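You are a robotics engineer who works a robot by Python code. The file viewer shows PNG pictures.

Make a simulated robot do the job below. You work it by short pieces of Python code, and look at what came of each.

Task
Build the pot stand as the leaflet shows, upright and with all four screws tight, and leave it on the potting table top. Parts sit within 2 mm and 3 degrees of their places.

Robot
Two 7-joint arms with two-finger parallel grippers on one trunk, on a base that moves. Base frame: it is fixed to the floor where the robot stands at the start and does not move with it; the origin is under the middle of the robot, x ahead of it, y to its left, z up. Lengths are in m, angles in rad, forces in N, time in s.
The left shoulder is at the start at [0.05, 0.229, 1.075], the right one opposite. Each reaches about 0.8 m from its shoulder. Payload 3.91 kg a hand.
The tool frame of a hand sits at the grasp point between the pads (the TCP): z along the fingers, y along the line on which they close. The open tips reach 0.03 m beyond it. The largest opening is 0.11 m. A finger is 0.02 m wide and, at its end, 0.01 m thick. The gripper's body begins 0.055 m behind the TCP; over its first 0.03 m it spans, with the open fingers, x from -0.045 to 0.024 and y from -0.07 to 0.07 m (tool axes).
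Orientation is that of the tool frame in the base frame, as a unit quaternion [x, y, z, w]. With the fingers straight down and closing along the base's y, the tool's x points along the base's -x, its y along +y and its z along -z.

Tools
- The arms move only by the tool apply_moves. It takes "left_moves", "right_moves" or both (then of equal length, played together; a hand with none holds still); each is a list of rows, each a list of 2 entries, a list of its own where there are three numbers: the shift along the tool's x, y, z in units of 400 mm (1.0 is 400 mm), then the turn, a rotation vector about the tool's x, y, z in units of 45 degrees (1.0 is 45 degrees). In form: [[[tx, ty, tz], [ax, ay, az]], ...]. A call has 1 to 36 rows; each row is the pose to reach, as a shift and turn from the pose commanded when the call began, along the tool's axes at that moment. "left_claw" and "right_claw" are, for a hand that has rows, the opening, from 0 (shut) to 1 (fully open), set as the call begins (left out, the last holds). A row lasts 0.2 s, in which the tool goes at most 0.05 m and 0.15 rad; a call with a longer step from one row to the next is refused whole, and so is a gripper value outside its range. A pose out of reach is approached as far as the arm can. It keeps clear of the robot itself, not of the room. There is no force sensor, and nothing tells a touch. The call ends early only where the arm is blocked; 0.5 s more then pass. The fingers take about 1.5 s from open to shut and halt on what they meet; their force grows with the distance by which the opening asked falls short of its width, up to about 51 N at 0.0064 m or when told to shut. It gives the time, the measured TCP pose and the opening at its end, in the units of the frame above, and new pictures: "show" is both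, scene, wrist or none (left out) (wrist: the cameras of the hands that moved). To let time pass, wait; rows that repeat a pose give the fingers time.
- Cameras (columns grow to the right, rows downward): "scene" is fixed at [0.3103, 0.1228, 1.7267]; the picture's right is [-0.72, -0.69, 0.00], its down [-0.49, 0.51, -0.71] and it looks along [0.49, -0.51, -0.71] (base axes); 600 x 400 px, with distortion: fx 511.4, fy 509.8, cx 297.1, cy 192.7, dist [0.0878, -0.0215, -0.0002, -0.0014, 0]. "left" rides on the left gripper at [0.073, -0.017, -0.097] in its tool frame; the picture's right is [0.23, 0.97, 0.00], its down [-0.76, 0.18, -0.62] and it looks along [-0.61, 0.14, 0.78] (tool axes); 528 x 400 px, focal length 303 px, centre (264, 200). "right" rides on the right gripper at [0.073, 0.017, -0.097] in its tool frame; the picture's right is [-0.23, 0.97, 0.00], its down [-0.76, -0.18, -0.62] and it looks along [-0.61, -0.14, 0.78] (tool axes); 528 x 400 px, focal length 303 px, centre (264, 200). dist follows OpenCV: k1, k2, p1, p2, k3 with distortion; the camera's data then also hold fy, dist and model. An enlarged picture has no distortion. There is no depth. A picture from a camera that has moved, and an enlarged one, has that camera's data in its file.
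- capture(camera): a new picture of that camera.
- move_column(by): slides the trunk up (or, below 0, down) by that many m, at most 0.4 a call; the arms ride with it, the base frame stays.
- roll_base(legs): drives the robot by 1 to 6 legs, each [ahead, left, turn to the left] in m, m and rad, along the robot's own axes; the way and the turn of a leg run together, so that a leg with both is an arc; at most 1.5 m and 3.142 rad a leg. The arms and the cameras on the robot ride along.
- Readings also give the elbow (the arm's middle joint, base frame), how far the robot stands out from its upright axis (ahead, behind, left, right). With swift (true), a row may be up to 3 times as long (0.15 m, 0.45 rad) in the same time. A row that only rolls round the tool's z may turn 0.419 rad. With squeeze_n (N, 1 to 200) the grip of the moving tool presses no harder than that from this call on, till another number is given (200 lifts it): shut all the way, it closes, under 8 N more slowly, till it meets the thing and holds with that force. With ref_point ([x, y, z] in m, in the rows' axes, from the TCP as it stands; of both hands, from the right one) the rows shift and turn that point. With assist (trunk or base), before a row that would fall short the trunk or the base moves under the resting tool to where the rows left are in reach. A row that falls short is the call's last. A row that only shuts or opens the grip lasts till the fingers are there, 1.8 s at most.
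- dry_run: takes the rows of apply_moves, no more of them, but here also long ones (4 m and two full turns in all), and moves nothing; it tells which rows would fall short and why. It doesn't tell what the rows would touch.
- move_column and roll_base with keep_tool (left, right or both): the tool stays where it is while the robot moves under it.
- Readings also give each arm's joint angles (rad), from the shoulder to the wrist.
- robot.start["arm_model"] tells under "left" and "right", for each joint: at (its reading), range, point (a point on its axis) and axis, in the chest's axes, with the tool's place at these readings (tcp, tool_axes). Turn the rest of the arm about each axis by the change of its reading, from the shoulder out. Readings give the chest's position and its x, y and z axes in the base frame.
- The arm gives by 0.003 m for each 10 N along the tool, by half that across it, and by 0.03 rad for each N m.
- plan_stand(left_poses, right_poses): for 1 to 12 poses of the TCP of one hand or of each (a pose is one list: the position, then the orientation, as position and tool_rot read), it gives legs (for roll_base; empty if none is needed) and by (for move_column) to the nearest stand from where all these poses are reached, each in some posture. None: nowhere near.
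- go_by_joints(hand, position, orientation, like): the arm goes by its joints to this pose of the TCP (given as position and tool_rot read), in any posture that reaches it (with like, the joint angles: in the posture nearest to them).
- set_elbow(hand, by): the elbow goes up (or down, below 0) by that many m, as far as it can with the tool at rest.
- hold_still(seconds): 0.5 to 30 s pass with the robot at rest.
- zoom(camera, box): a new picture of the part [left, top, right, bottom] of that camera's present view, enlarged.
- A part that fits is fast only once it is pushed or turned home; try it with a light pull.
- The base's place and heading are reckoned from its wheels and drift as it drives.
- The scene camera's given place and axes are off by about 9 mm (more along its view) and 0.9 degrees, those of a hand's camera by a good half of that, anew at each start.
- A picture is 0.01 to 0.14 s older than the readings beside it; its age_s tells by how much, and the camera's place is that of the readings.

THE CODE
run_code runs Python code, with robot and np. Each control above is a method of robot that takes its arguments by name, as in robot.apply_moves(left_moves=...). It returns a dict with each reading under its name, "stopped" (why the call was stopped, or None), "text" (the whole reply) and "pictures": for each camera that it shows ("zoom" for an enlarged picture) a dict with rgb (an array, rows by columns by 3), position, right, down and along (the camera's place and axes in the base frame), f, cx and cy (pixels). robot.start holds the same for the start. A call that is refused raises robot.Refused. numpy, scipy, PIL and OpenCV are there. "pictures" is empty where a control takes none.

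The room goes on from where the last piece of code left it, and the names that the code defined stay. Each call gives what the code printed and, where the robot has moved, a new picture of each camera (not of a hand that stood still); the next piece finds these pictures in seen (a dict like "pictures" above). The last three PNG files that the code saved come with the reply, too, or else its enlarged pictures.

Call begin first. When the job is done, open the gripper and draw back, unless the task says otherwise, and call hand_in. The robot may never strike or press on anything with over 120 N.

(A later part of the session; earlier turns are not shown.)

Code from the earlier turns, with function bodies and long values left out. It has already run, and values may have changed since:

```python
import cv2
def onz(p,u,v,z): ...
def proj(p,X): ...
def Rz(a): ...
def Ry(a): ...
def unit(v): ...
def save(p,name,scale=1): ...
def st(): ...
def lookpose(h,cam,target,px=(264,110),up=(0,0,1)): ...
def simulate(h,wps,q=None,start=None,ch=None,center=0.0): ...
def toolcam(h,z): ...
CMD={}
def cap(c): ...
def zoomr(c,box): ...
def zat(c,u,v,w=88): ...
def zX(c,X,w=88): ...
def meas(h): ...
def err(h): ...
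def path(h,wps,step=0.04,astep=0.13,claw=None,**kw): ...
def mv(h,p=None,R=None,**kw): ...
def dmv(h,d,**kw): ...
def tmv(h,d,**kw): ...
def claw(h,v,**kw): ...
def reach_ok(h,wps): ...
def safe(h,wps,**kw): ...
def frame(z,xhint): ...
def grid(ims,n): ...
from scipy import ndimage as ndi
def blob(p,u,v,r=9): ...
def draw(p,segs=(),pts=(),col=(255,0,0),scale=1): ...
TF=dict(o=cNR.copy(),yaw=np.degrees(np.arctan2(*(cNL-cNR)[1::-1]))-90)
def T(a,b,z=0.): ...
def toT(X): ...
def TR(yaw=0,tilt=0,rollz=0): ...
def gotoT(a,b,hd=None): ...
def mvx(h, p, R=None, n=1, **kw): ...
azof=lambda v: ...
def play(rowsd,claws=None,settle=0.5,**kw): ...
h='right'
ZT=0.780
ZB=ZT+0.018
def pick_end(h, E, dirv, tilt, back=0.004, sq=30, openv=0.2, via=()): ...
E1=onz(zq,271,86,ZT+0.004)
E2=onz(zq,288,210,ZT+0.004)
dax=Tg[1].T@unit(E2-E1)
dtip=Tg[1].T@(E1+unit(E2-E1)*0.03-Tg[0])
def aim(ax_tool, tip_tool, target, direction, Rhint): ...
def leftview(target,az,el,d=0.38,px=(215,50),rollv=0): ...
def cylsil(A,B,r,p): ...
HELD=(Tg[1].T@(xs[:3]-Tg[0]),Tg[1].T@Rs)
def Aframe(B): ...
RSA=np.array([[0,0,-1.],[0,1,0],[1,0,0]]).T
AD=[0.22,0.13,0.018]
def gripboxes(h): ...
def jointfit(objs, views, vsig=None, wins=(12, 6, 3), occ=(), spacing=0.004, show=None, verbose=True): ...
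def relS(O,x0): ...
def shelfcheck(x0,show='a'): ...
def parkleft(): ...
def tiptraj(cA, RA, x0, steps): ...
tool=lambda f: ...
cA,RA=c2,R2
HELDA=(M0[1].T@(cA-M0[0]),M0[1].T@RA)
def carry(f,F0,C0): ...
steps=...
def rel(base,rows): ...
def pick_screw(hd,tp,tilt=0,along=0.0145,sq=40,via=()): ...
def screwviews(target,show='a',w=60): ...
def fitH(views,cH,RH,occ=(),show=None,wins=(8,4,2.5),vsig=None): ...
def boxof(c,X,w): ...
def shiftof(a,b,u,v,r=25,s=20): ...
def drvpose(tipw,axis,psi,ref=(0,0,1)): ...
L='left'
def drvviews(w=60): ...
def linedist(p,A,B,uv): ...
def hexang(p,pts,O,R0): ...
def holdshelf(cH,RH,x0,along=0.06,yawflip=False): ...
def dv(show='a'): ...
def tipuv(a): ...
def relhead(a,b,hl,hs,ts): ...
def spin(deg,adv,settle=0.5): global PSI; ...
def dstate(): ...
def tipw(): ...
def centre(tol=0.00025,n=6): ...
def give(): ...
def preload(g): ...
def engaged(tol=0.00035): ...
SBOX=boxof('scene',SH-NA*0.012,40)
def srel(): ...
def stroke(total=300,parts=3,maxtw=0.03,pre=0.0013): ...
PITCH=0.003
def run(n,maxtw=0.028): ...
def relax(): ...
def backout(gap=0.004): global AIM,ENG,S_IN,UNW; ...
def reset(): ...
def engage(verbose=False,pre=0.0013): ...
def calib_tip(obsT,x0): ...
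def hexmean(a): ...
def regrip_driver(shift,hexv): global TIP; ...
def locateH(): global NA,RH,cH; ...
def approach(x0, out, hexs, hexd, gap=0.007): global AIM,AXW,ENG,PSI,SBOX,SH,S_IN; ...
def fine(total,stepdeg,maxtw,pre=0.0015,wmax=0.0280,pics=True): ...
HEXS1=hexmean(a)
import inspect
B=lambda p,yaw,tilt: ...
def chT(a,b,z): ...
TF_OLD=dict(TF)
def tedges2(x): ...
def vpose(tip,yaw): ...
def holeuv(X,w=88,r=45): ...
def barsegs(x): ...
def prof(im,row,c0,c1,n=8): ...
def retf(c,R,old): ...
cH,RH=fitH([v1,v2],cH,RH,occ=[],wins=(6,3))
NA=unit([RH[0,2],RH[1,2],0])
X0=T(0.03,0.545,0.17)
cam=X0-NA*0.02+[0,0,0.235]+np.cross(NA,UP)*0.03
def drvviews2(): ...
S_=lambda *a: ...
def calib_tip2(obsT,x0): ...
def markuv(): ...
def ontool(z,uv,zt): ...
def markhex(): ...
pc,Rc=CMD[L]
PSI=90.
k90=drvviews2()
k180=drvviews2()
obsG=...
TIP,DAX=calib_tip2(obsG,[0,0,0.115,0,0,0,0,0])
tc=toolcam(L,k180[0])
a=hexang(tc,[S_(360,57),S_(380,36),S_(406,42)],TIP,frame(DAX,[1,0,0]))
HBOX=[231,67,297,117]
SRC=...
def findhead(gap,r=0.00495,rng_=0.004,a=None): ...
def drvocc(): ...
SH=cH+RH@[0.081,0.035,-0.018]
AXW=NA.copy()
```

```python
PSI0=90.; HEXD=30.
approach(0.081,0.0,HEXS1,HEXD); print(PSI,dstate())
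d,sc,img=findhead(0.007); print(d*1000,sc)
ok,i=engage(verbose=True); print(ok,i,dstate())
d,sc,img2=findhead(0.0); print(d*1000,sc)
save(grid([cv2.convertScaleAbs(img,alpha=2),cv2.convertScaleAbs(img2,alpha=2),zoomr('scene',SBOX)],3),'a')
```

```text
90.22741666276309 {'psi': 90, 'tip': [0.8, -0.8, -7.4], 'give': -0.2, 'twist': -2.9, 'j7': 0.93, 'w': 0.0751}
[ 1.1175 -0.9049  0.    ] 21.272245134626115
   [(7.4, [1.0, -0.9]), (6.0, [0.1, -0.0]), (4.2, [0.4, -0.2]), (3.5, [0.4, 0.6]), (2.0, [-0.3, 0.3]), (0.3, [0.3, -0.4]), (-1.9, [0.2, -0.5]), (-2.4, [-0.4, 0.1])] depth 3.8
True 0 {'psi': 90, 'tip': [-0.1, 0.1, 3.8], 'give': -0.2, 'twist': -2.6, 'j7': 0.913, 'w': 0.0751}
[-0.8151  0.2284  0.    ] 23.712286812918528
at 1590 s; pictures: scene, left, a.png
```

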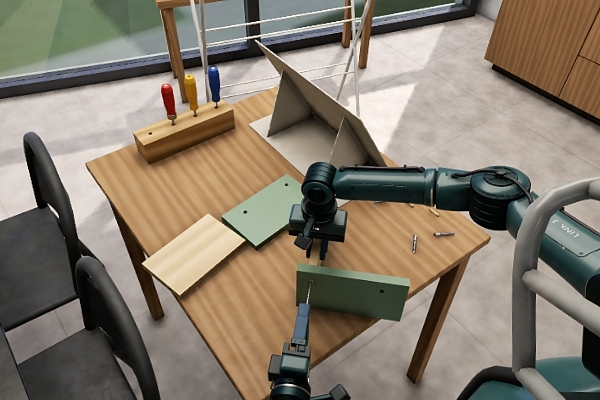

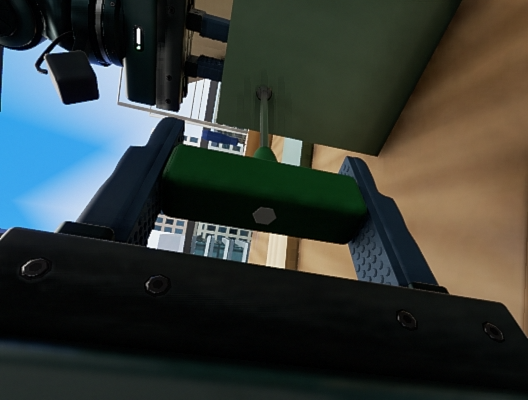

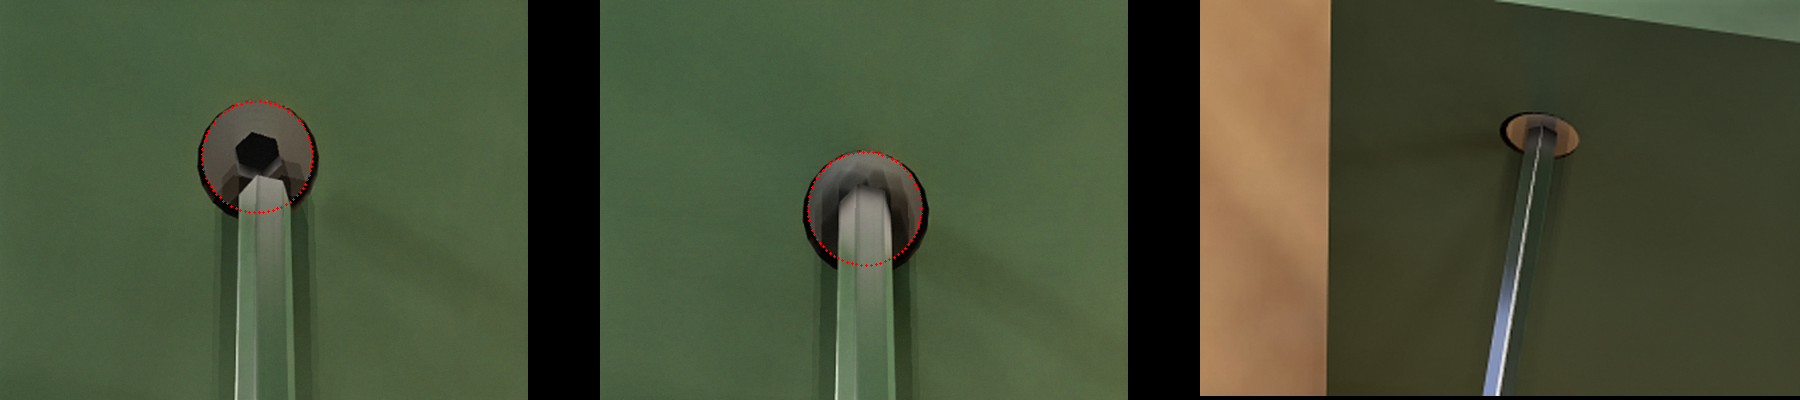

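```python
preload(0.002); preload(0.002); print(dstate(),markhex())
def probe(n,stepdeg,maxtw,pre=0.002):
    out=[]
    for k in range(n):
        if k%3==0: preload(pre)
        spin(stepdeg,PITCH*stepdeg/360); s=dstate(); er=err(h)[1]@AXW
        out.append((round(PSI-np.degrees(s['twist']/1000),1),s['twist'],s['give'],s['w'],round(float(er),1)))
        if s['twist']>maxtw or s['w']>0.0775: break
    print('angle,twist,give,w,holder',*[tuple(float(x) for x in o) for o in out],sep='\n'); return s
s=probe(20,2,62); print(markhex())
d,sc,img2=findhead(0.0); print(d*1000,sc)
save(grid([cv2.convertScaleAbs(img2,alpha=2),zoomr('scene',SBOX)],2),'a')
```

```text
{'psi': 90, 'tip': [-0.6, 0.3, 5.4], 'give': 1.5, 'twist': -16.4, 'j7': 0.913, 'w': 0.0751} (array([-0.0401, -2.8104]), 2.068964517917639, 2.5223468572556427)
angle,twist,give,w,holder
(92.0, 3.2, 1.8, 0.0751, 5.1)
(94.2, 0.8, 1.1, 0.0751, 5.1)
(96.3, -0.4, 0.9, 0.0751, 5.2)
(97.4, 13.7, 1.6, 0.0751, 6.1)
(98.0, 39.4, 1.6, 0.0751, 7.2)
(98.7, 61.6, 1.6, 0.0751, 12.6)
(100.8, 59.6, 1.5, 0.0751, 13.8)
(102.0, 73.4, 1.5, 0.0751, 16.9)
(array([-0.4268,  0.3817]), -0.8556858912253156, 4.197112670856887)
[-0.9798  0.2967  0.    ] 24.191674368722097
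at 1603 s; pictures: scene, right, left, a.png
```

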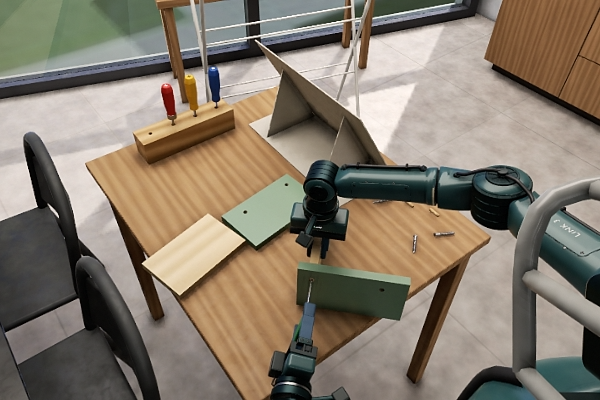

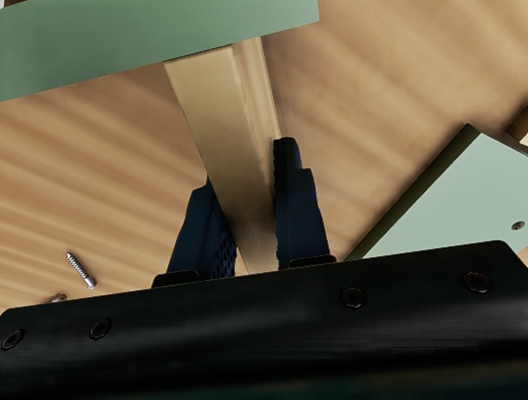

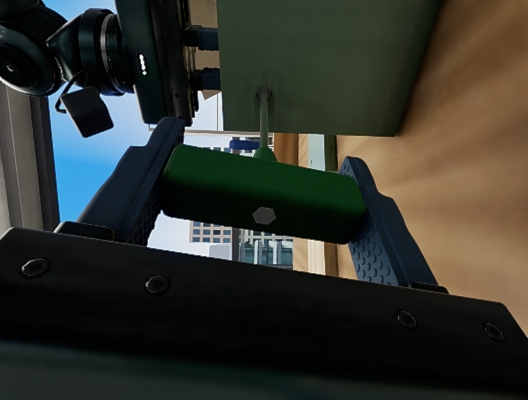

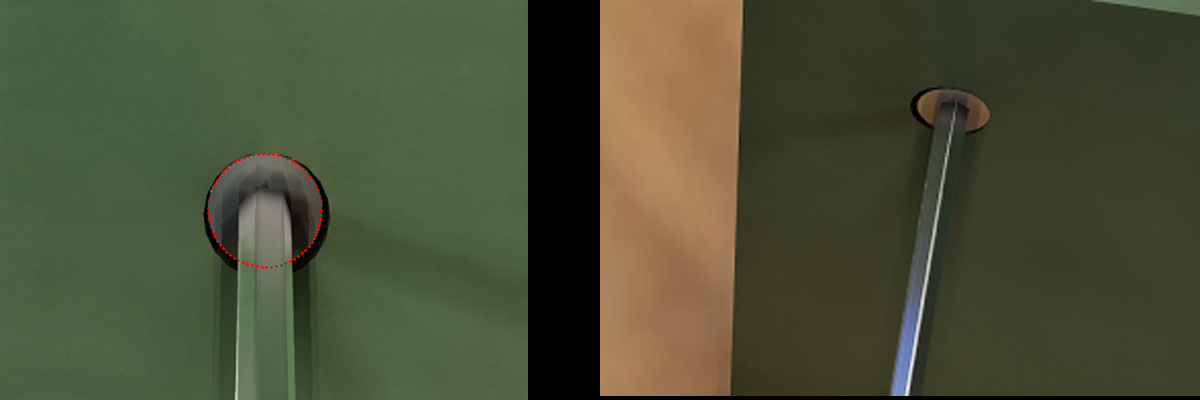

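```python
print(err(h)); dmv(h,[0,0,-0.003]); print(err(h),dstate()); print(relax())
s=probe(6,1.5,88); print(markhex(),err(h),err(L))
d,sc,img2=findhead(0.0); print(d*1000,sc)
save(grid([cv2.convertScaleAbs(img2,alpha=2),zoomr('scene',SBOX)],2),'a')
```

```text
(array([ 0.3244, -2.6042,  1.874 ]), array([ 14.5185, -10.3261,  -0.9   ]))
(array([ 0.8083, -2.1512,  4.4042]), array([ 9.5234, -7.2765, -1.8098])) {'psi': 106, 'tip': [-0.9, 1.5, 6.9], 'give': 2.1, 'twist': 74.0, 'j7': 0.785, 'w': 0.0751}
[-0.5 -0.3  1.1]
angle,twist,give,w,holder
(103.3, 76.7, 1.7, 0.0751, 12.6)
(104.6, 80.0, 2.1, 0.0751, 15.2)
(106.2, 79.1, 2.3, 0.0751, 14.8)
(107.4, 84.8, 1.8, 0.0751, 16.4)
(108.9, 84.2, 2.0, 0.0751, 16.3)
(110.3, 85.6, 2.6, 0.0751, 15.2)
(array([-0.4329,  0.3416]), -0.8643564409418155, 4.146351284113374) (array([ 0.448 , -2.3956,  4.7554]), array([13.0609, -9.308 ,  2.0397])) (array([-2.9381,  1.1031,  0.0449]), array([-54.0712,  66.5005,  12.3655]))
[-1.0866  0.3214  0.    ] 23.819789341517858
at 1612 s; pictures: scene, left, a.png
```

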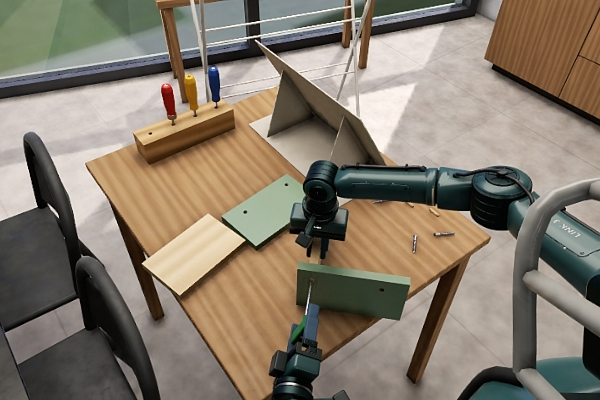

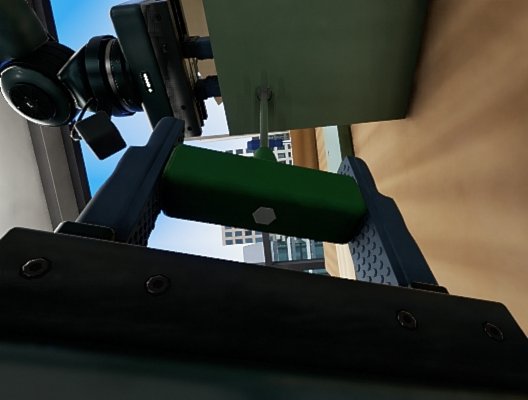

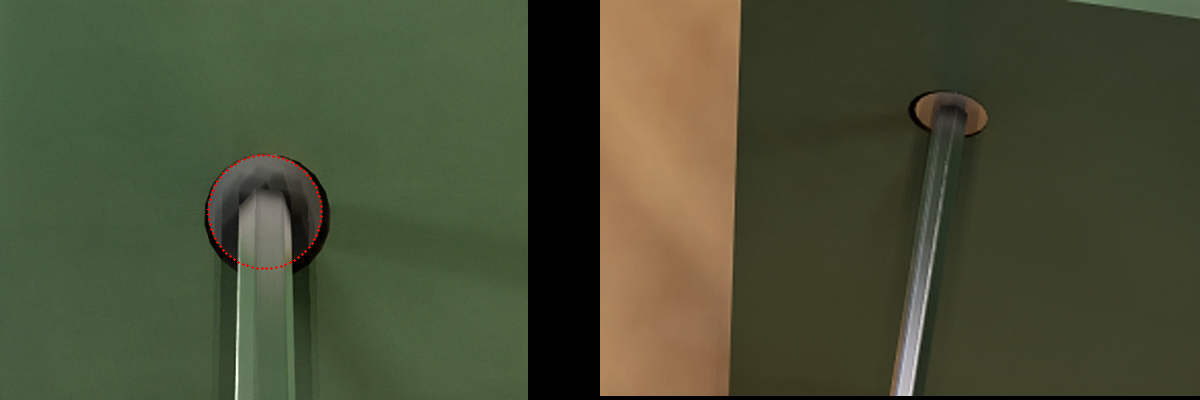

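```python
dmv(h,[0,0,-0.0015]); print(relax())
s=probe(7,1.5,102); print(markhex(),err(h),err(L))
```

```text
[-0.2 -0.2  0.3]
angle,twist,give,w,holder
(111.3, 95.3, 2.1, 0.0751, 14.8)
(112.9, 92.5, 1.8, 0.0751, 16.9)
(114.3, 95.2, 1.5, 0.0751, 16.0)
(115.7, 97.1, 1.6, 0.0751, 17.3)
(117.0, 99.3, 2.2, 0.0751, 18.2)
(118.5, 100.4, 2.1, 0.0751, 18.1)
(119.5, 108.2, 2.1, 0.0751, 18.7)
code171:6: RuntimeWarning: invalid value encountered in divide
  P=np.array([ontool(z,u,-0.0125) for u in ct[::2]]); M=cv2.moments(P[:,:2].astype(np.float32)*1000); c0=np.array([M['m10'],M['m01']])/M['m00']/1000
(array([nan, nan]), nan, nan) (array([ 0.5555, -2.3384,  6.6238]), array([ 17.313 , -10.4996,   2.6612])) (array([-2.1983,  0.9661,  0.5826]), array([-69.0039,  83.6249,  14.9741]))
at 1623 s; pictures: scene, left, 4099_zoom.png
```

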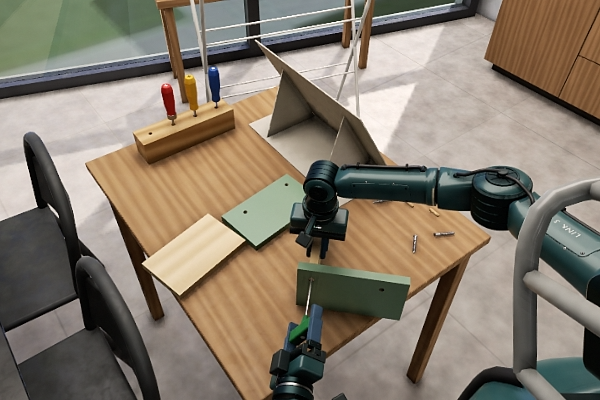

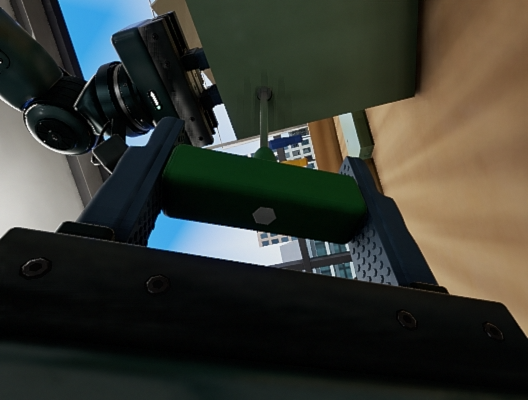

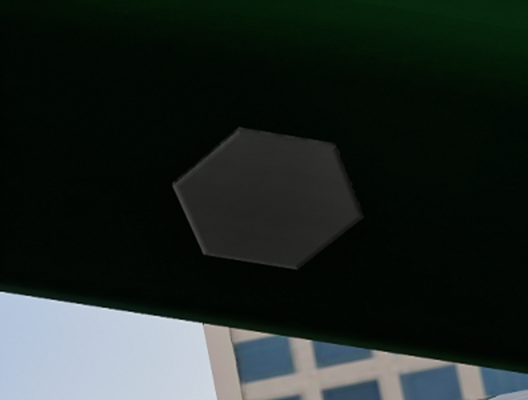

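```python
spin(-9.5,0); print(dstate()); dmv(h,[0,0,0.0045]); print(relax(),dstate(),err(h))
dmv(L,-AXW*0.012,step=0.003); dmv(L,-AXW*0.02,step=0.01)
a=zX(L,SH,66); claw(h,0.5); dmv(h,[0,0,0.09],step=0.02)
locateH(); print(toT(cH),azof(NA)-TF['yaw'],markhex())
save(grid([cv2.convertScaleAbs(a['rgb'],alpha=2),zX('scene',SH,60)],2),'a')
```

```text
{'psi': 116, 'tip': [0.6, 0.7, 6.1], 'give': 2.7, 'twist': 3.2, 'j7': 0.627, 'w': 0.0751}
[ 0.5  0.3 -1.9] {'psi': 116, 'tip': [-1.1, 0.4, 7.0], 'give': 1.8, 'twist': 2.9, 'j7': 0.644, 'w': 0.0751} (array([ 0.3678, -1.9774,  0.3816]), array([ 1.1932, -7.7595, -2.4737]))
joint n 113 med 0.13 inl 0.99
A moved [-0.1159 -0.9314  0.1793] [ 0.0112 -0.0086 -0.1411]
[0.0566 0.4038 0.0647] -45.89914744559306 (array([-0.4415,  0.2955]), -0.9473739367524624, 4.09898692338528)
at 1633 s; pictures: scene, right, left, a.png
```

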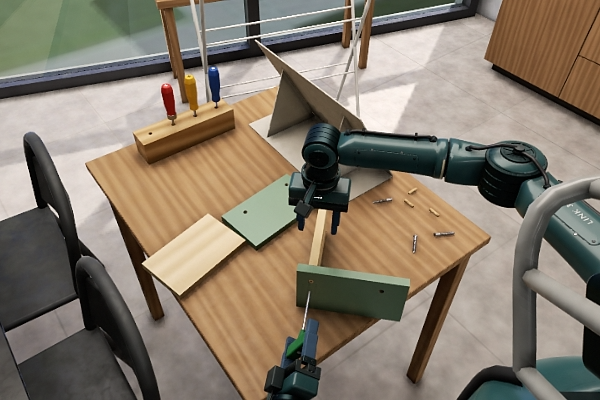

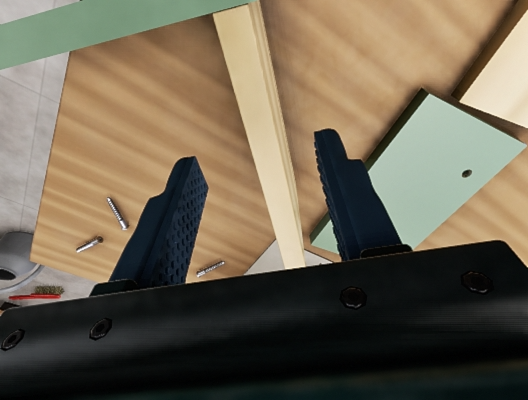

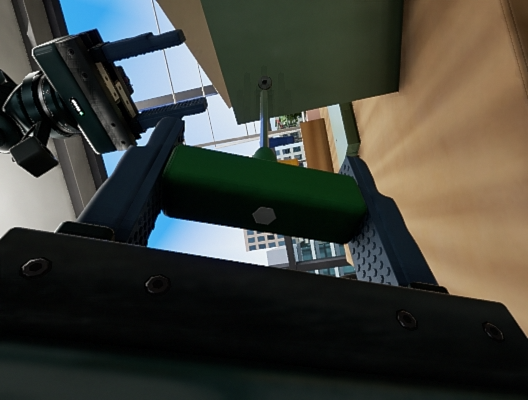

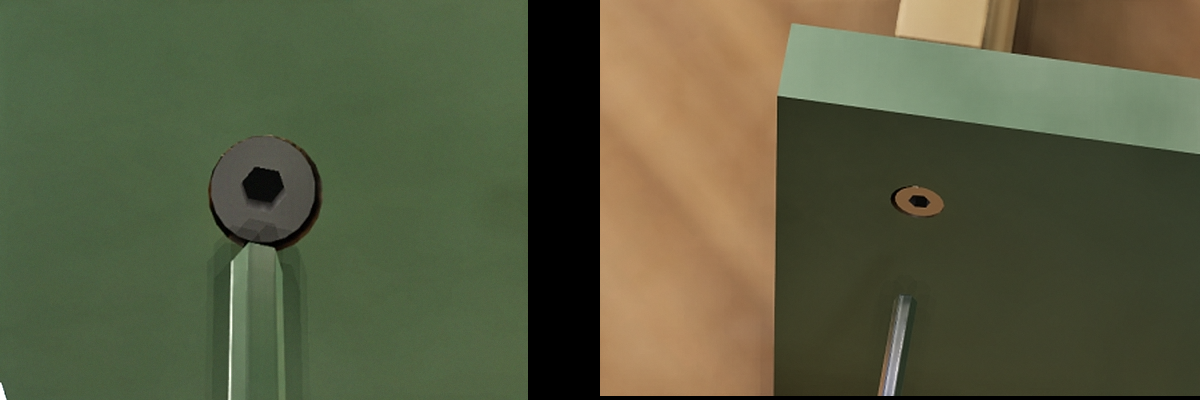

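```python
def oldT(X): return Rz(-TF_OLD['yaw'])@(np.array(X)-TF_OLD['o'])
print(oldT(cA),azof(RA[:,0])-TF_OLD['yaw']); print(steps); print(HELDA); print(HELD)
print(dax,dtip,E1,E2)
st()
```

```text
[0.1558 0.3338 0.018 ] 100.05238716732465
[(3, array([-0.,  0.]), 0), (6, array([-0.,  0.]), 0), (9, array([-0.,  0.]), 0), (12, array([-0.,  0.]), 0), (15, array([-0.,  0.]), 0), (18, array([-0.,  0.]), 0), (21, array([-0.,  0.]), 0), (24, array([-0.,  0.]), 0), (27, array([-0.,  0.]), 0), (30, array([-0.,  0.]), 0), (33, array([-0.,  0.]), 0), (36, array([-0.,  0.]), 0), (39, array([-0.,  0.]), 0), (42, array([-0.,  0.]), 0), (45, array([-0.,  0.]), 0), (48, array([-0.,  0.]), 0), (51, array([-0.,  0.]), 0), (54, array([-0.,  0.]), 0), (57, array([-0.,  0.]), 0), (60, array([-0.,  0.]), 0), (60.8, array([-0.0036,  0.0034]), -2.752619358366233), (61.6, array([-0.0071,  0.0067]), -5.505238716732466), (62.4, array([-0.0107,  0.0101]), -8.2578580750987), (63.2, array([-0.0142,  0.0134]), -11.010477433464931), (64.0, array([-0.0178,  0.0168]), -13.763096791831165), (64.8, array([-0.0213,  0.0201]), -16.5157161501974), (65.6, array([-0.0249,  0.0235]), -19.26833550856363), (66.4, array([-0.0284,  0.0268]), -22.020954866929863), (67.2, array([-0.032 ,  0.0302]), -24.773574225296095), (68.0, array([-0.0355,  0.0335]), -27.52619358366233), (68.8, array([-0.0391,  0.0369]), -30.278812942028566), (69.6, array([-0.0426,  0.0402]), -33.0314323003948), (70.4, array([-0.0462,  0.0436]), -35.78405165876103), (71.2, array([-0.0497,  0.0469]), -38.53667101712726), (72.0, array([-0.0533,  0.0503]), -41.28929037549349), (72.8, array([-0.0568,  0.0536]), -44.041909733859725), (73.6, array([-0.0604,  0.057 ]), -46.794529092225964), (74.4, array([-0.0639,  0.0603]), -49.54714845059219), (75.2, array([-0.0675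,  0.0637]), -52.29976780895843), (76.0, array([-0.071 ,  0.0671]), -55.05238716732466), (79, array([-0.071 ,  0.0671]), -55.05238716732466), (82, array([-0.071 ,  0.0671]), -55.05238716732466), (85, array([-0.071 ,  0.0671]), -55.05238716732466), (87, array([-0.071 ,  0.0671]), -55.05238716732466), (89, array([-0.071 ,  0.0671]), -55.05238716732466), (90, array([-0.071 ,  0.0671]), -55.05238716732466)]
(array([-0.0745,  0.0813,  0.046 ]), array([[-0.0027, -0.0006,  1.    ],
       [-1.    ,  0.0018, -0.0027],
       [-0.0018, -1.    , -0.0006]]))
(array([-0.0251,  0.0006,  0.077 ]), array([[ 0.0007, -1.    , -0.0004],
       [-0.0018,  0.0004, -1.    ],
       [ 1.    ,  0.0007, -0.0018]]))
[-0.8924  0.0001  0.4513] [-0.0149  0.      0.0378] [ 0.8015 -0.3217  0.784 ] [ 0.8302 -0.3267  0.784 ]
left [ 0.59   -0.19    0.8792] [-0.062  0.704 -0.606  0.364] 0.0751 [ 0.182  0.527 -0.923  1.735  0.929  0.162  0.656] [0.3163, 0.2087, 0.9405]
right [ 0.7179 -0.3651  0.9817] [0.452 0.892 0.    0.001] 0.0546 [ 1.503  0.368 -1.576  1.072  1.527 -1.513  1.51 ] [0.4509, -0.5081, 1.1907]
base [0.1541, -0.1432, -0.133] chest [0.154, -0.1445, 1.2094] out [0.644, 0.295, 0.443, 0.384] t 1633.1
at 1633 s; pictures: none, as the robot has not moved
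```

```python
w=[(CMD[L][0]-NA*0.02+[0,0,0.07],None),B([0.42,0.20,1.0],-45,85),B([0.42,0.28,1.10],-40,60),B([0.38,0.36,1.17],-30,35)]
print(reach_ok(L,w)); safe(L,w)
def tipframes(cV,RV,cH,RH,x0):
    pV=cV+RV@[x0,-0.065,-0.018]; pH=cH+RH@[x0,-0.065,-0.018]; sh=(pH-pV)[:2]; yw=(azof(RH[:,0])-azof(RV[:,0])+180)%360-180
    n=max(20,int(abs(yw)/2.7))
    S=[(t,sh*0,0) for t in range(0,61,3)]+[(60+16*k/n,sh*k/n,yw*k/n) for k in range(1,n+1)]+[(t,sh,yw) for t in(79,82,85,87,89,90)]
    return tiptraj(cV,RV,x0,S)
cV,RV=Aframe([0.155,0.335,100]); RHf=frame(NA,RH[:,0]*[1,1,0]); cHf=np.array([cH[0],cH[1],ZT+0.065])
F=tipframes(cV,RV,cHf,RHf,0.081)[::-1]
print(F[0][0]-cHf, F[0][1]@RHf.T)
w=[(tool(F[0])[0]+[0,0,0.06],tool(F[0])[1])]+[tool(f) for f in F[::4]]+[tool(F[-1])]
print(reach_ok(h,w),simulate(h,w))
```

```text
(True, 'every row is in reach')
[0. 0. 0.] [[ 1. -0. -0.]
 [ 0.  1.  0.]
 [ 0. -0.  1.]]
(True, 'every row is in reach') (array([ 0.8242,  0.6738, -1.7549,  1.5899, -1.02  , -1.1146, -0.9244]), np.float64(1.2301561123898012e-07), np.float64(0.524439576073229))
at 1641 s; pictures: scene, left
```

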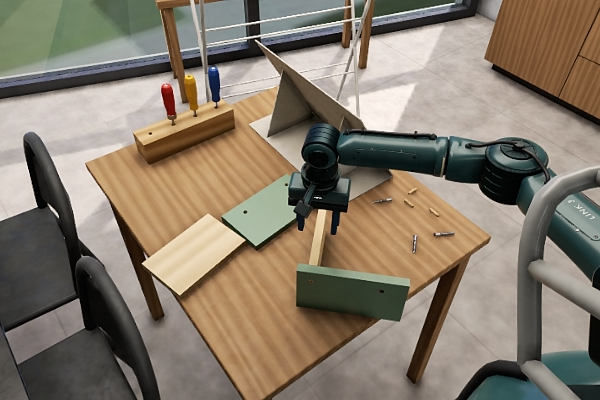

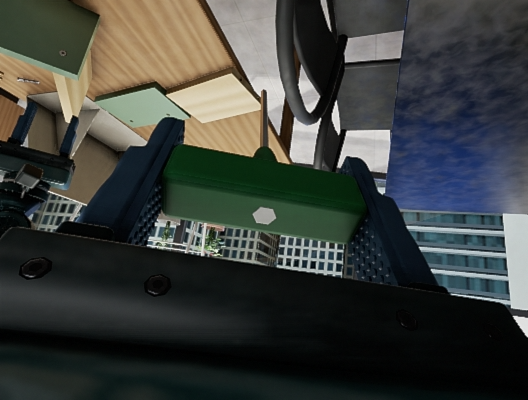

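```python
def dotip(F,seg=None):
    pg,Rg=tool(F[0]); 
    safe(h,[(pg-Rg[:,2]*0.09,Rg)],claw=0.4); mvx(h,pg-Rg[:,2]*0.06,Rg); mvx(h,pg,Rg,step=0.015)
    w=claw(h,0,squeeze_n=200); print('width',w,err(h))
    if not 0.015<w<0.02: raise RuntimeError('bad grip')
    C0=CMD[h]; rows=[carry(f,F[0],C0) for f in F[1:]]
    return rows
rows=dotip(F)
n=len(rows); 
play({h:rows[:6]}); print(err(h)); play({h:rows[6:26]}); print(err(h))
```

```text
width 0.0178 (array([-0.8608,  1.6279, -0.1358]), array([ 3.796 , -3.9551,  2.3199]))
(array([-0.79  ,  0.3256,  0.2733]), array([ 4.7498, -2.0528, -4.9227]))
(array([-1.016 ,  2.2045,  0.3004]), array([-1.7313,  4.4851, -5.1405]))
at 1660 s; pictures: scene, right
```

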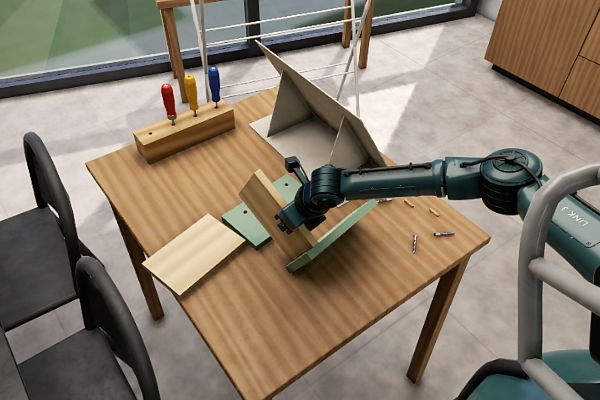

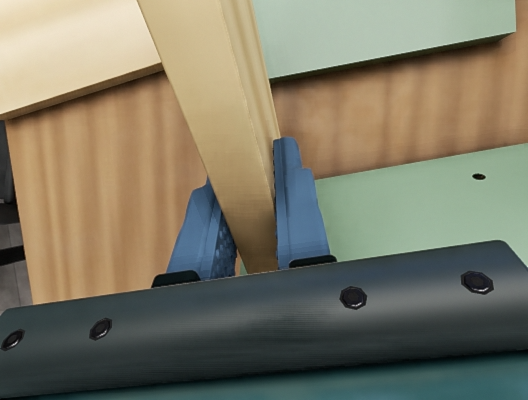

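```python
play({h:rows[26:-2]}); print(err(h)); play({h:rows[-2:]}); print(err(h))
a=zX('scene',cV,160)
claw(h,0.22); claw(h,0.45); tmv(h,[0,0,-0.07],step=0.015); dmv(h,[0,0,0.12])
save(grid([a,zX('scene',cV,160)],2),'a'); st()
```

```text
(array([-0.3487, -0.8335,  0.2399]), array([-2.2505, 14.6677,  2.7504]))
(array([ 0.9853, -0.0061,  0.4034]), array([-3.8252, 10.9313,  3.7822]))
left [0.5786 0.1645 1.1703] [ 0.306  0.903 -0.097  0.285] 0.0751 [ 1.583  1.709 -1.199  2.183  1.803 -1.271 -0.009] [0.2538, 0.3854, 1.2303]
right [ 0.5864 -0.37    0.9917] [ 0.707  0.013  0.707 -0.013] 0.0496 [ 0.876  0.96  -1.698  2.176 -0.871 -1.213 -1.246] [0.29, -0.6377, 1.0963]
base [0.1541, -0.1432, -0.133] chest [0.1549, -0.1437, 1.2211] out [0.492, 0.295, 0.6, 0.533] t 1671.1
at 1671 s; pictures: scene, right, a.png
```

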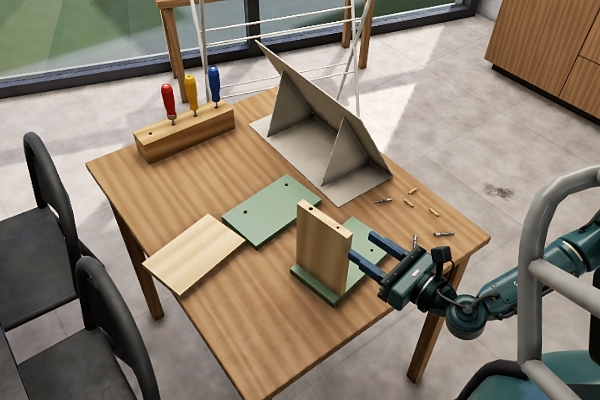

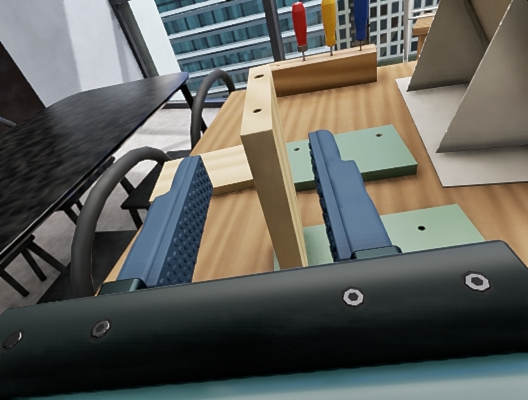

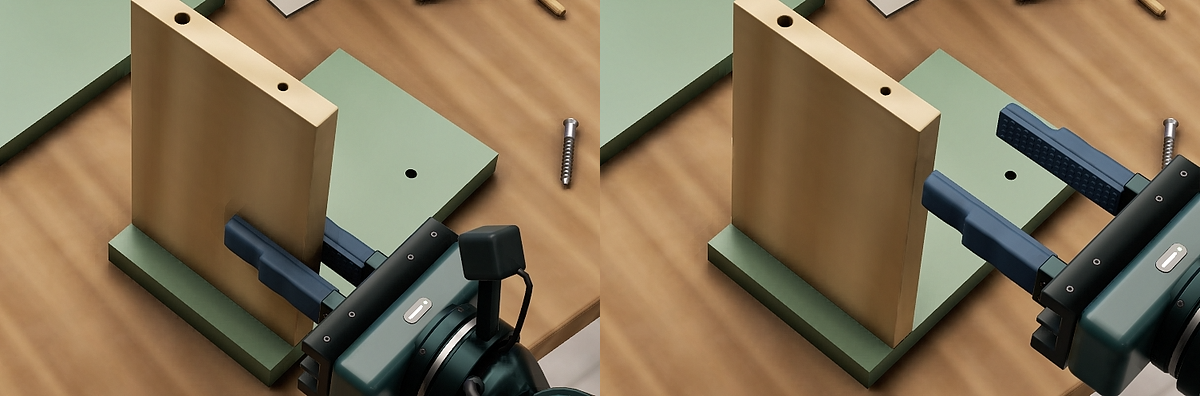

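```python
safe(h,[(T(0.0,0.36,0.27),TR(10,80,180)),(T(0.05,0.25,0.28),TR(10,50,120)),(T(0.08,0.18,0.25),TR(5,20,40)),(T(0.11,0.12,0.20),TR(0,5,0))],claw=1.0)
gotoT(-0.42,0.44)
safe(h,[(T(0.15,0.09,0.13),TR(0,0))]); vd=cap(h)
safe(h,[(T(0.16,0.24,0.20),TR(30,0))]); va=cap(h)
save(grid([vd,va],2),'a',1.5); st()
```

```text
Traceback (most recent call last):
  File "code184", line 1, in <module>
    safe(h,[(T(0.0,0.36,0.27),TR(10,80,180)),(T(0.05,0.25,0.28),TR(10,50,120)),(T(0.08,0.18,0.25),TR(5,20,40)),(T(0.11,0.12,0.20),TR(0,5,0))],claw=1.0)
    ~~~~^^^^^^^^^^^^^^^^^^^^^^^^^^^^^^^^^^^^^^^^^^^^^^^^^^^^^^^^^^^^^^^^^^^^^^^^^^^^^^^^^^^^^^^^^^^^^^^^^^^^^^^^^^^^^^^^^^^^^^^^^^^^^^^^^^^^^^^^^^^^^^^
  File "code29", line 62, in safe
    if not ok: raise RuntimeError(t)
               ^^^^^^^^^^^^^^^^^^^^^
RuntimeError: right hand would fall short: row 2, 3, 4 (row 2: joint 3, 7 at its end (1 is at the shoulder); short by 0.004 m and 0.035 rad; another posture of the arm reaches the last pose; with assist the robot looks for a place from which the rows are in reach)
at 1671 s; pictures: scene
```

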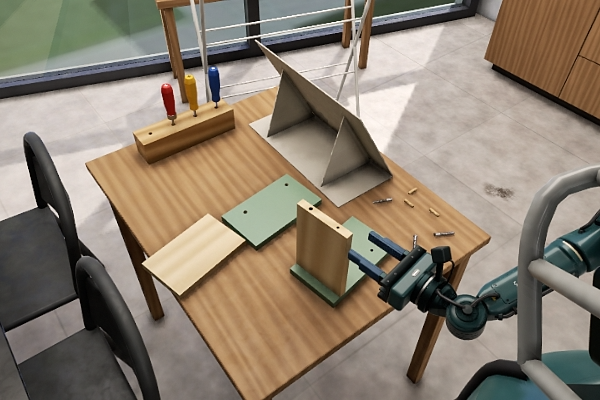

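```python
def tryp(hh,paths,**kw):
    for i,w in enumerate(paths):
        ok,t=reach_ok(hh,w)
        if ok: print('path',i); return safe(hh,w,**kw)
        print(i,t[:140])
    raise RuntimeError('no path')
tryp(h,[[(T(0.0,0.36,0.27),TR(10,80,180)),(T(0.05,0.25,0.28),TR(10,50,s*120)),(T(0.08,0.18,0.25),TR(5,20,s*40)),(T(0.11,0.12,0.20),TR(0,5,0))] for s in(-1,1)],claw=1.0)
gotoT(-0.42,0.44)
safe(h,[(T(0.15,0.09,0.13),TR(0,0))]); vd=cap(h)
safe(h,[(T(0.16,0.24,0.20),TR(30,0))]); va=cap(h)
save(grid([vd,va],2),'a',1.5); st()
```

```text
path 0
left [0.5759 0.0471 1.1711] [ 0.307  0.903 -0.098  0.286] 0.0751 [ 1.583  1.705 -1.192  2.18   1.806 -1.276 -0.007] [0.25, 0.2693, 1.2283]
right [ 0.6962 -0.5412  0.9819] [-0.189  0.982  0.     0.   ] 0.1094 [ 1.395  0.52  -1.412  1.169  1.403 -1.574  0.12 ] [0.4225, -0.6681, 1.1716]
base [0.1519, -0.2606, -0.137] chest [0.1517, -0.2609, 1.2199] out [0.626, 0.295, 0.6, 0.433] t 1683.5
at 1683 s; pictures: scene, right, left, a.png
```

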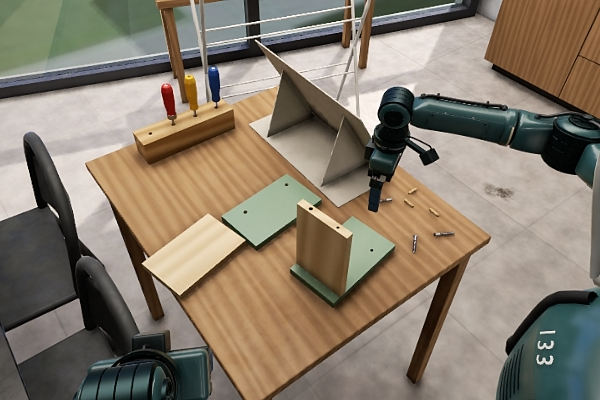

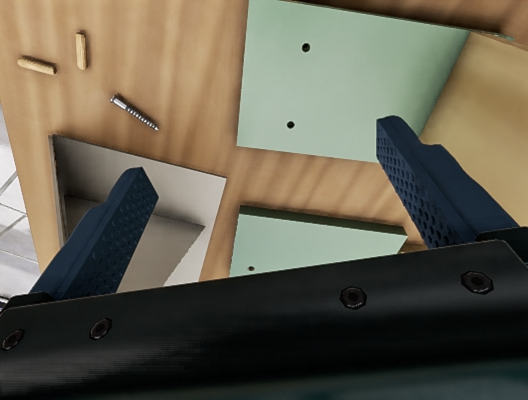

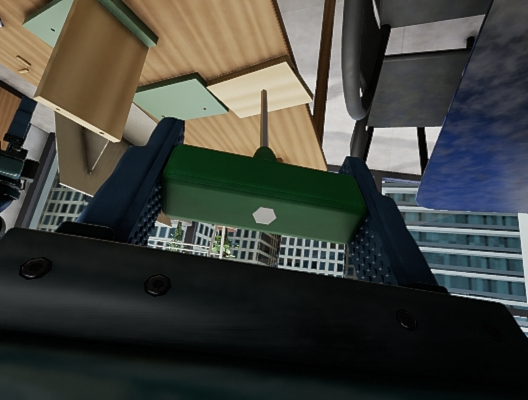

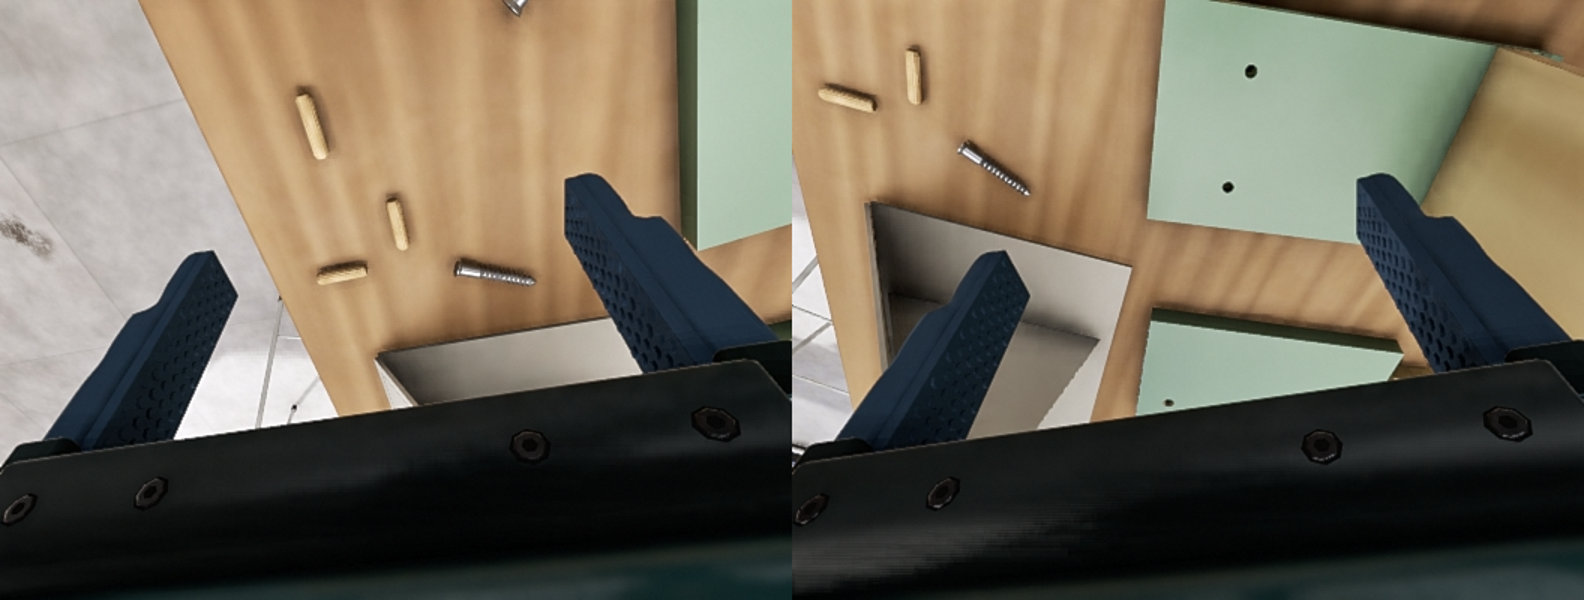

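```python
z1=zat(h,290.7,124.7,66); u=blob(z1,264,200,45); Hf=onz(z1,u[0],u[1],ZB)
z2=zat(h,306,47.5,66); u2=blob(z2,264,200,48); Hb=onz(z2,u2[0],u2[1],ZB)
print(toT(Hf),toT(Hb),np.linalg.norm(Hf-Hb),azof(Hb-Hf)-TF['yaw'], 'pred',toT(cV+RV@[-0.059,-0.035,0]))
O,V=jointfit([dict(c=cV-RV@[0,0,0.009],R=RV,dims=AD,sig=[0.004,0.004,0.0005,0.001,0.001,0.03])],[va,vd],occ=gripboxes(h)+[(cV+RV@[0.081,0,0.1],RV@RSA,[0.2,0.132,0.02])],wins=(8,4,2.5),vsig=[[1e-4]*6]*2)
cA=O[0][0]+O[0][1]@[0,0,0.009]; RA=O[0][1]; print(toT(cA+RA@[-0.059,-0.035,0]),azof(RA[:,0])-TF['yaw'])
safe(h,[(T(0.13,0.12,0.17),TR(10,10)),(T(0.13,0.055,0.075),TR(0,10))],claw=0.5)
zd=zX(h,T(0.135,0.055,0.004),110); save(grid([z1,zd],2),'a',1.5)
```

```text
[0.2006 0.283  0.018 ] [0.1319 0.2713 0.018 ] 0.06974776620844389 -170.37992932388303 pred [0.1997 0.283  0.018 ]
joint n 207 med 0.12 inl 0.8
[0.2005 0.2826 0.0177] 99.54637994624765
at 1686 s; pictures: scene, right, a.png
```

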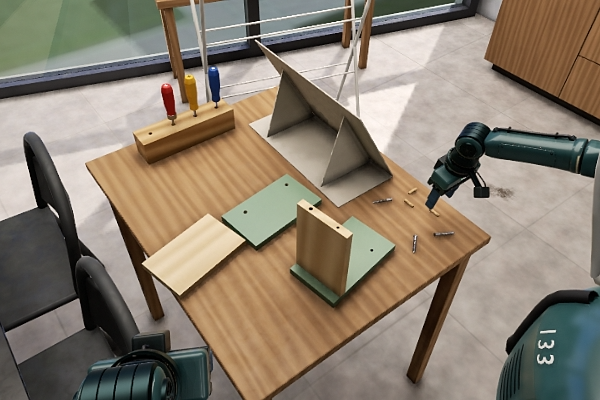

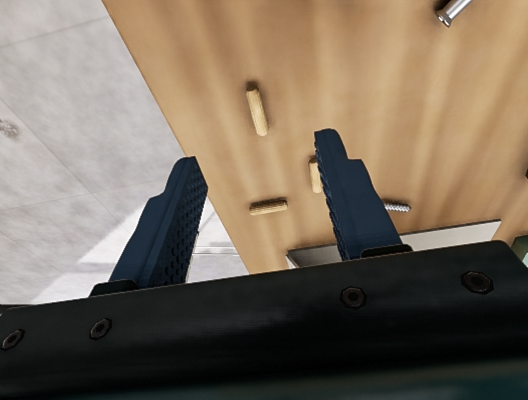

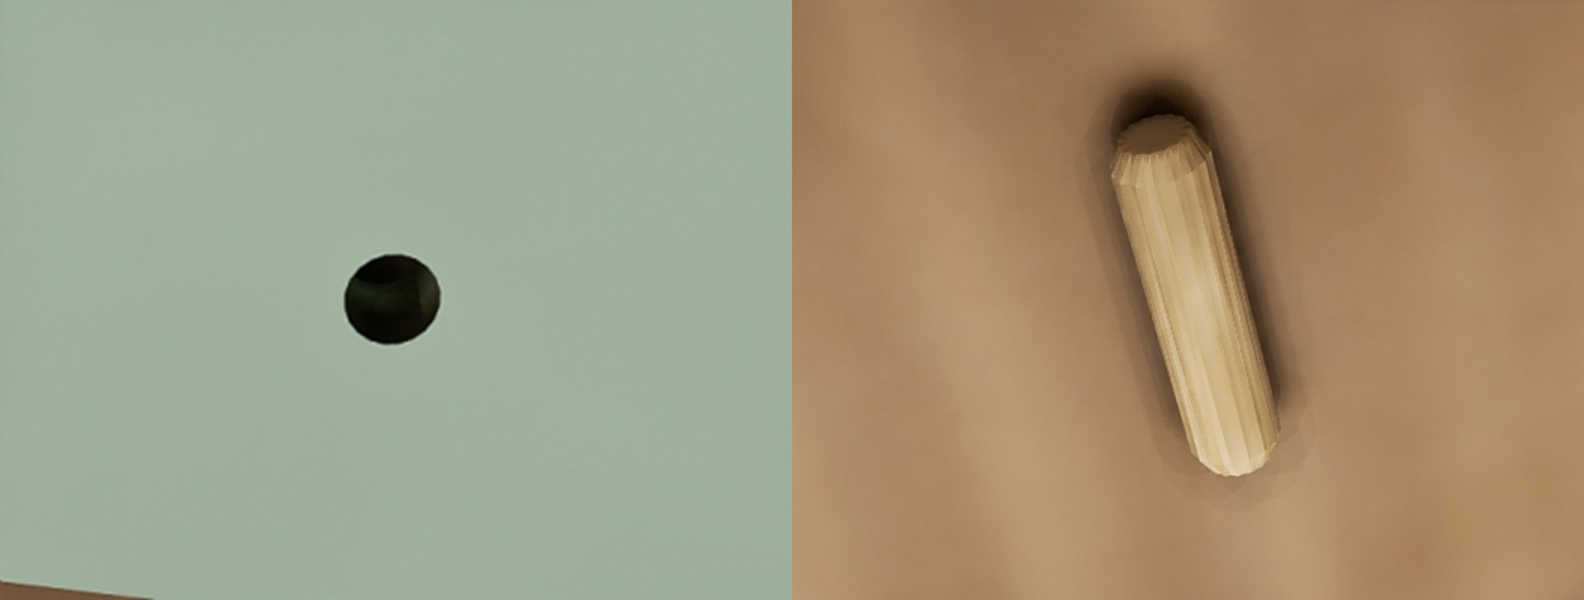

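```python
HOLE=(Hf+cA+RA@[-0.059,-0.035,0])/2; HOLE[2]=ZB
def dowel_from(zd,end,m1,m2):
    E=onz(zd,*end,ZT+0.004); d=unit(onz(zd,*m2,ZT+0.004)-onz(zd,*m1,ZT+0.004)); return E,d
E1,dd=dowel_from(zd,(366/1.5,134/1.5),(373/1.5,180/1.5),(440/1.5,430/1.5)); E2=E1+dd*0.03
print(toT(E1),azof(dd)-TF['yaw'],proj(zd,E2)*1.5)
Tg=pick_end(h,E1,dd,27)
def heldrod(Tg,E2,dd):
    ax=Tg[1].T@dd; ax[1]=0; ax=unit(ax); tp=Tg[1].T@(E2-Tg[0]); tp[1]=0; return ax,tp
dax,dtip=heldrod(Tg,E2,dd); print(dax,dtip)
z=zat(h,264,160,110); tc=toolcam(h,z)
save(draw(tc,cylsil(dtip,dtip-dax*0.03,0.004,tc),[dtip],scale=1.5),'a')
```

```text
[0.1209 0.0561 0.004 ] -0.08820294066573275 [451.9437 457.0336]
touch [0.4, 0.0, -0.0, 1.5] at [ 0.6302 -0.7177  0.8122]
tip z 0.7809 xy err [-0.9187  0.2223]
width 0.006 0.006
[-0.8906  0.      0.4549] [-0.0148  0.      0.0404]
at 1700 s; pictures: scene, right, a.png
```

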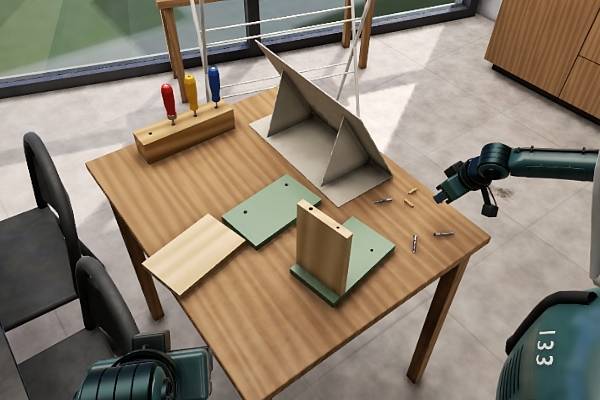

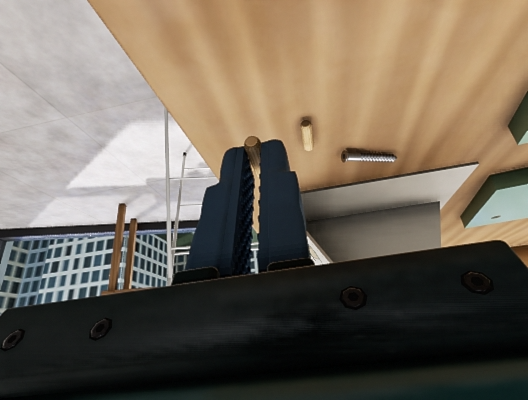

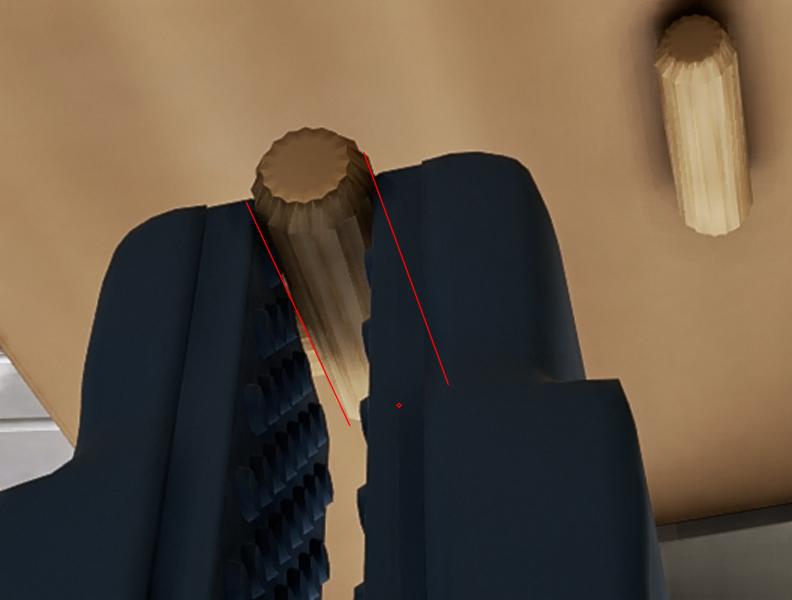

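```python
pD,RD=aim(dax,dtip,HOLE+[0,0,0.006],[0,0,-1],TR(72,63,180))
paths=[[(T(0.12,0.12,0.16),TR(20,35,s*60)),(T(0.14,0.2,0.17),TR(50,55,s*125)),(pD+[0,0,0.06],RD),(pD,RD)] for s in(-1,1)]
for w in paths: print(reach_ok(h,w)[1][:100],simulate(h,w))
for az,el,d in((-25,35,0.36),(-30,45,0.36),(-35,30,0.36),(-35,40,0.42),(-20,50,0.36)):
    p,R=leftview(HOLE,az,el,d); w=[(p+[0,0,0.08],R),(p,R)]
    print(az,el,d,np.round(toT(p),3),np.round(toT(p+R@TIP),3),reach_ok(L,w)[1][:80],np.round(simulate(L,w)[0],2))
```

```text
every row is in reach (array([ 0.7711,  0.2967, -0.3014,  0.5757,  1.581 , -1.2567, -3.002 ]), np.float64(0.551530625960693), np.float64(0.0))
every row is in reach (array([ 0.8947,  0.4126, -0.961 ,  0.5124,  2.2308, -1.1063,  1.3453]), np.float64(1.2149760395653933e-07), np.float64(0.477492694297723))
-25 35 0.36 [0.05  0.375 0.204] [0.125 0.355 0.118] every row is in reach [ 1.35  0.18 -1.66  1.81  0.59 -1.4   1.23]
-30 45 0.36 [0.088 0.37  0.231] [0.148 0.352 0.133] every row is in reach [ 1.45  0.14 -1.58  1.6   0.91 -1.33  0.91]
-35 30 0.36 [0.055 0.408 0.188] [0.132 0.372 0.109] every row is in reach [ 1.24  0.38 -1.63  1.92  0.42 -1.2   1.06]
-35 40 0.42 [0.044 0.416 0.257] [0.108 0.388 0.165] every row is in reach [ 1.46  0.36 -1.56  1.96  0.84 -1.35  0.96]
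-20 50 0.36 [0.093 0.343 0.243] [0.146 0.338 0.14 ] every row is in reach [ 1.5  -0.03 -1.58  1.39  1.03 -1.44  1.  ]
at 1700 s; pictures: scene
```

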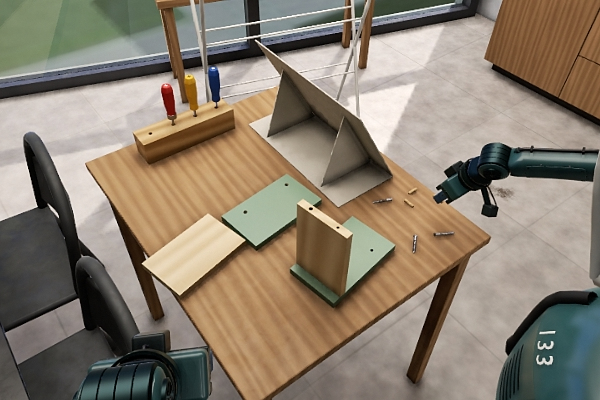

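```python
safe(h,[(T(0.10,0.12,0.16),TR(20,35,60))]); gotoT(-0.45,0.35)
w=[(T(0.12,0.12,0.16),TR(20,35,60)),(T(0.14,0.2,0.17),TR(50,55,125)),(pD+[0,0,0.06],RD),(pD,RD)]
print(reach_ok(h,w)[1][:100],simulate(h,w))
for az,el,d in((-25,35,0.5),(-25,45,0.5),(-32,35,0.52),(-32,45,0.55)):
    p,R=leftview(HOLE,az,el,d); w2=[(p+[0,0,0.08],R),(p,R)]
    print(az,el,d,np.round(toT(p),3),np.round(toT(p+R@TIP),3),reach_ok(L,w2)[1][:80],np.round(simulate(L,w2)[0],2))
```

```text
right hand would fall short: row 4 (row 4: the arm is stretched; short by 0.011 m and 0.0 rad; the l (array([ 1.053 ,  0.0586, -0.7904,  0.0349,  2.0645, -1.126 ,  1.2115]), np.float64(0.008779052608448202), np.float64(0.0))
-25 35 0.5 [-0.054  0.423  0.284] [0.021 0.404 0.198] every row is in reach [ 1.46  0.65 -1.54  2.4   0.75 -1.55  1.22]
-25 45 0.5 [-0.008  0.402  0.33 ] [0.052 0.389 0.232] every row is in reach [ 1.61  0.53 -1.44  2.1   1.12 -1.56  1.02]
-32 35 0.52 [-0.049  0.462  0.296] [0.023 0.433 0.209] every row is in reach [ 1.43  0.88 -1.45  2.45  0.83 -1.37  0.96]
-32 45 0.55 [-0.022  0.445  0.366] [0.036 0.425 0.268] every row is in reach [ 1.65  0.71 -1.34  2.2   1.26 -1.53  0.82]
at 1704 s; pictures: scene, right, left
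```

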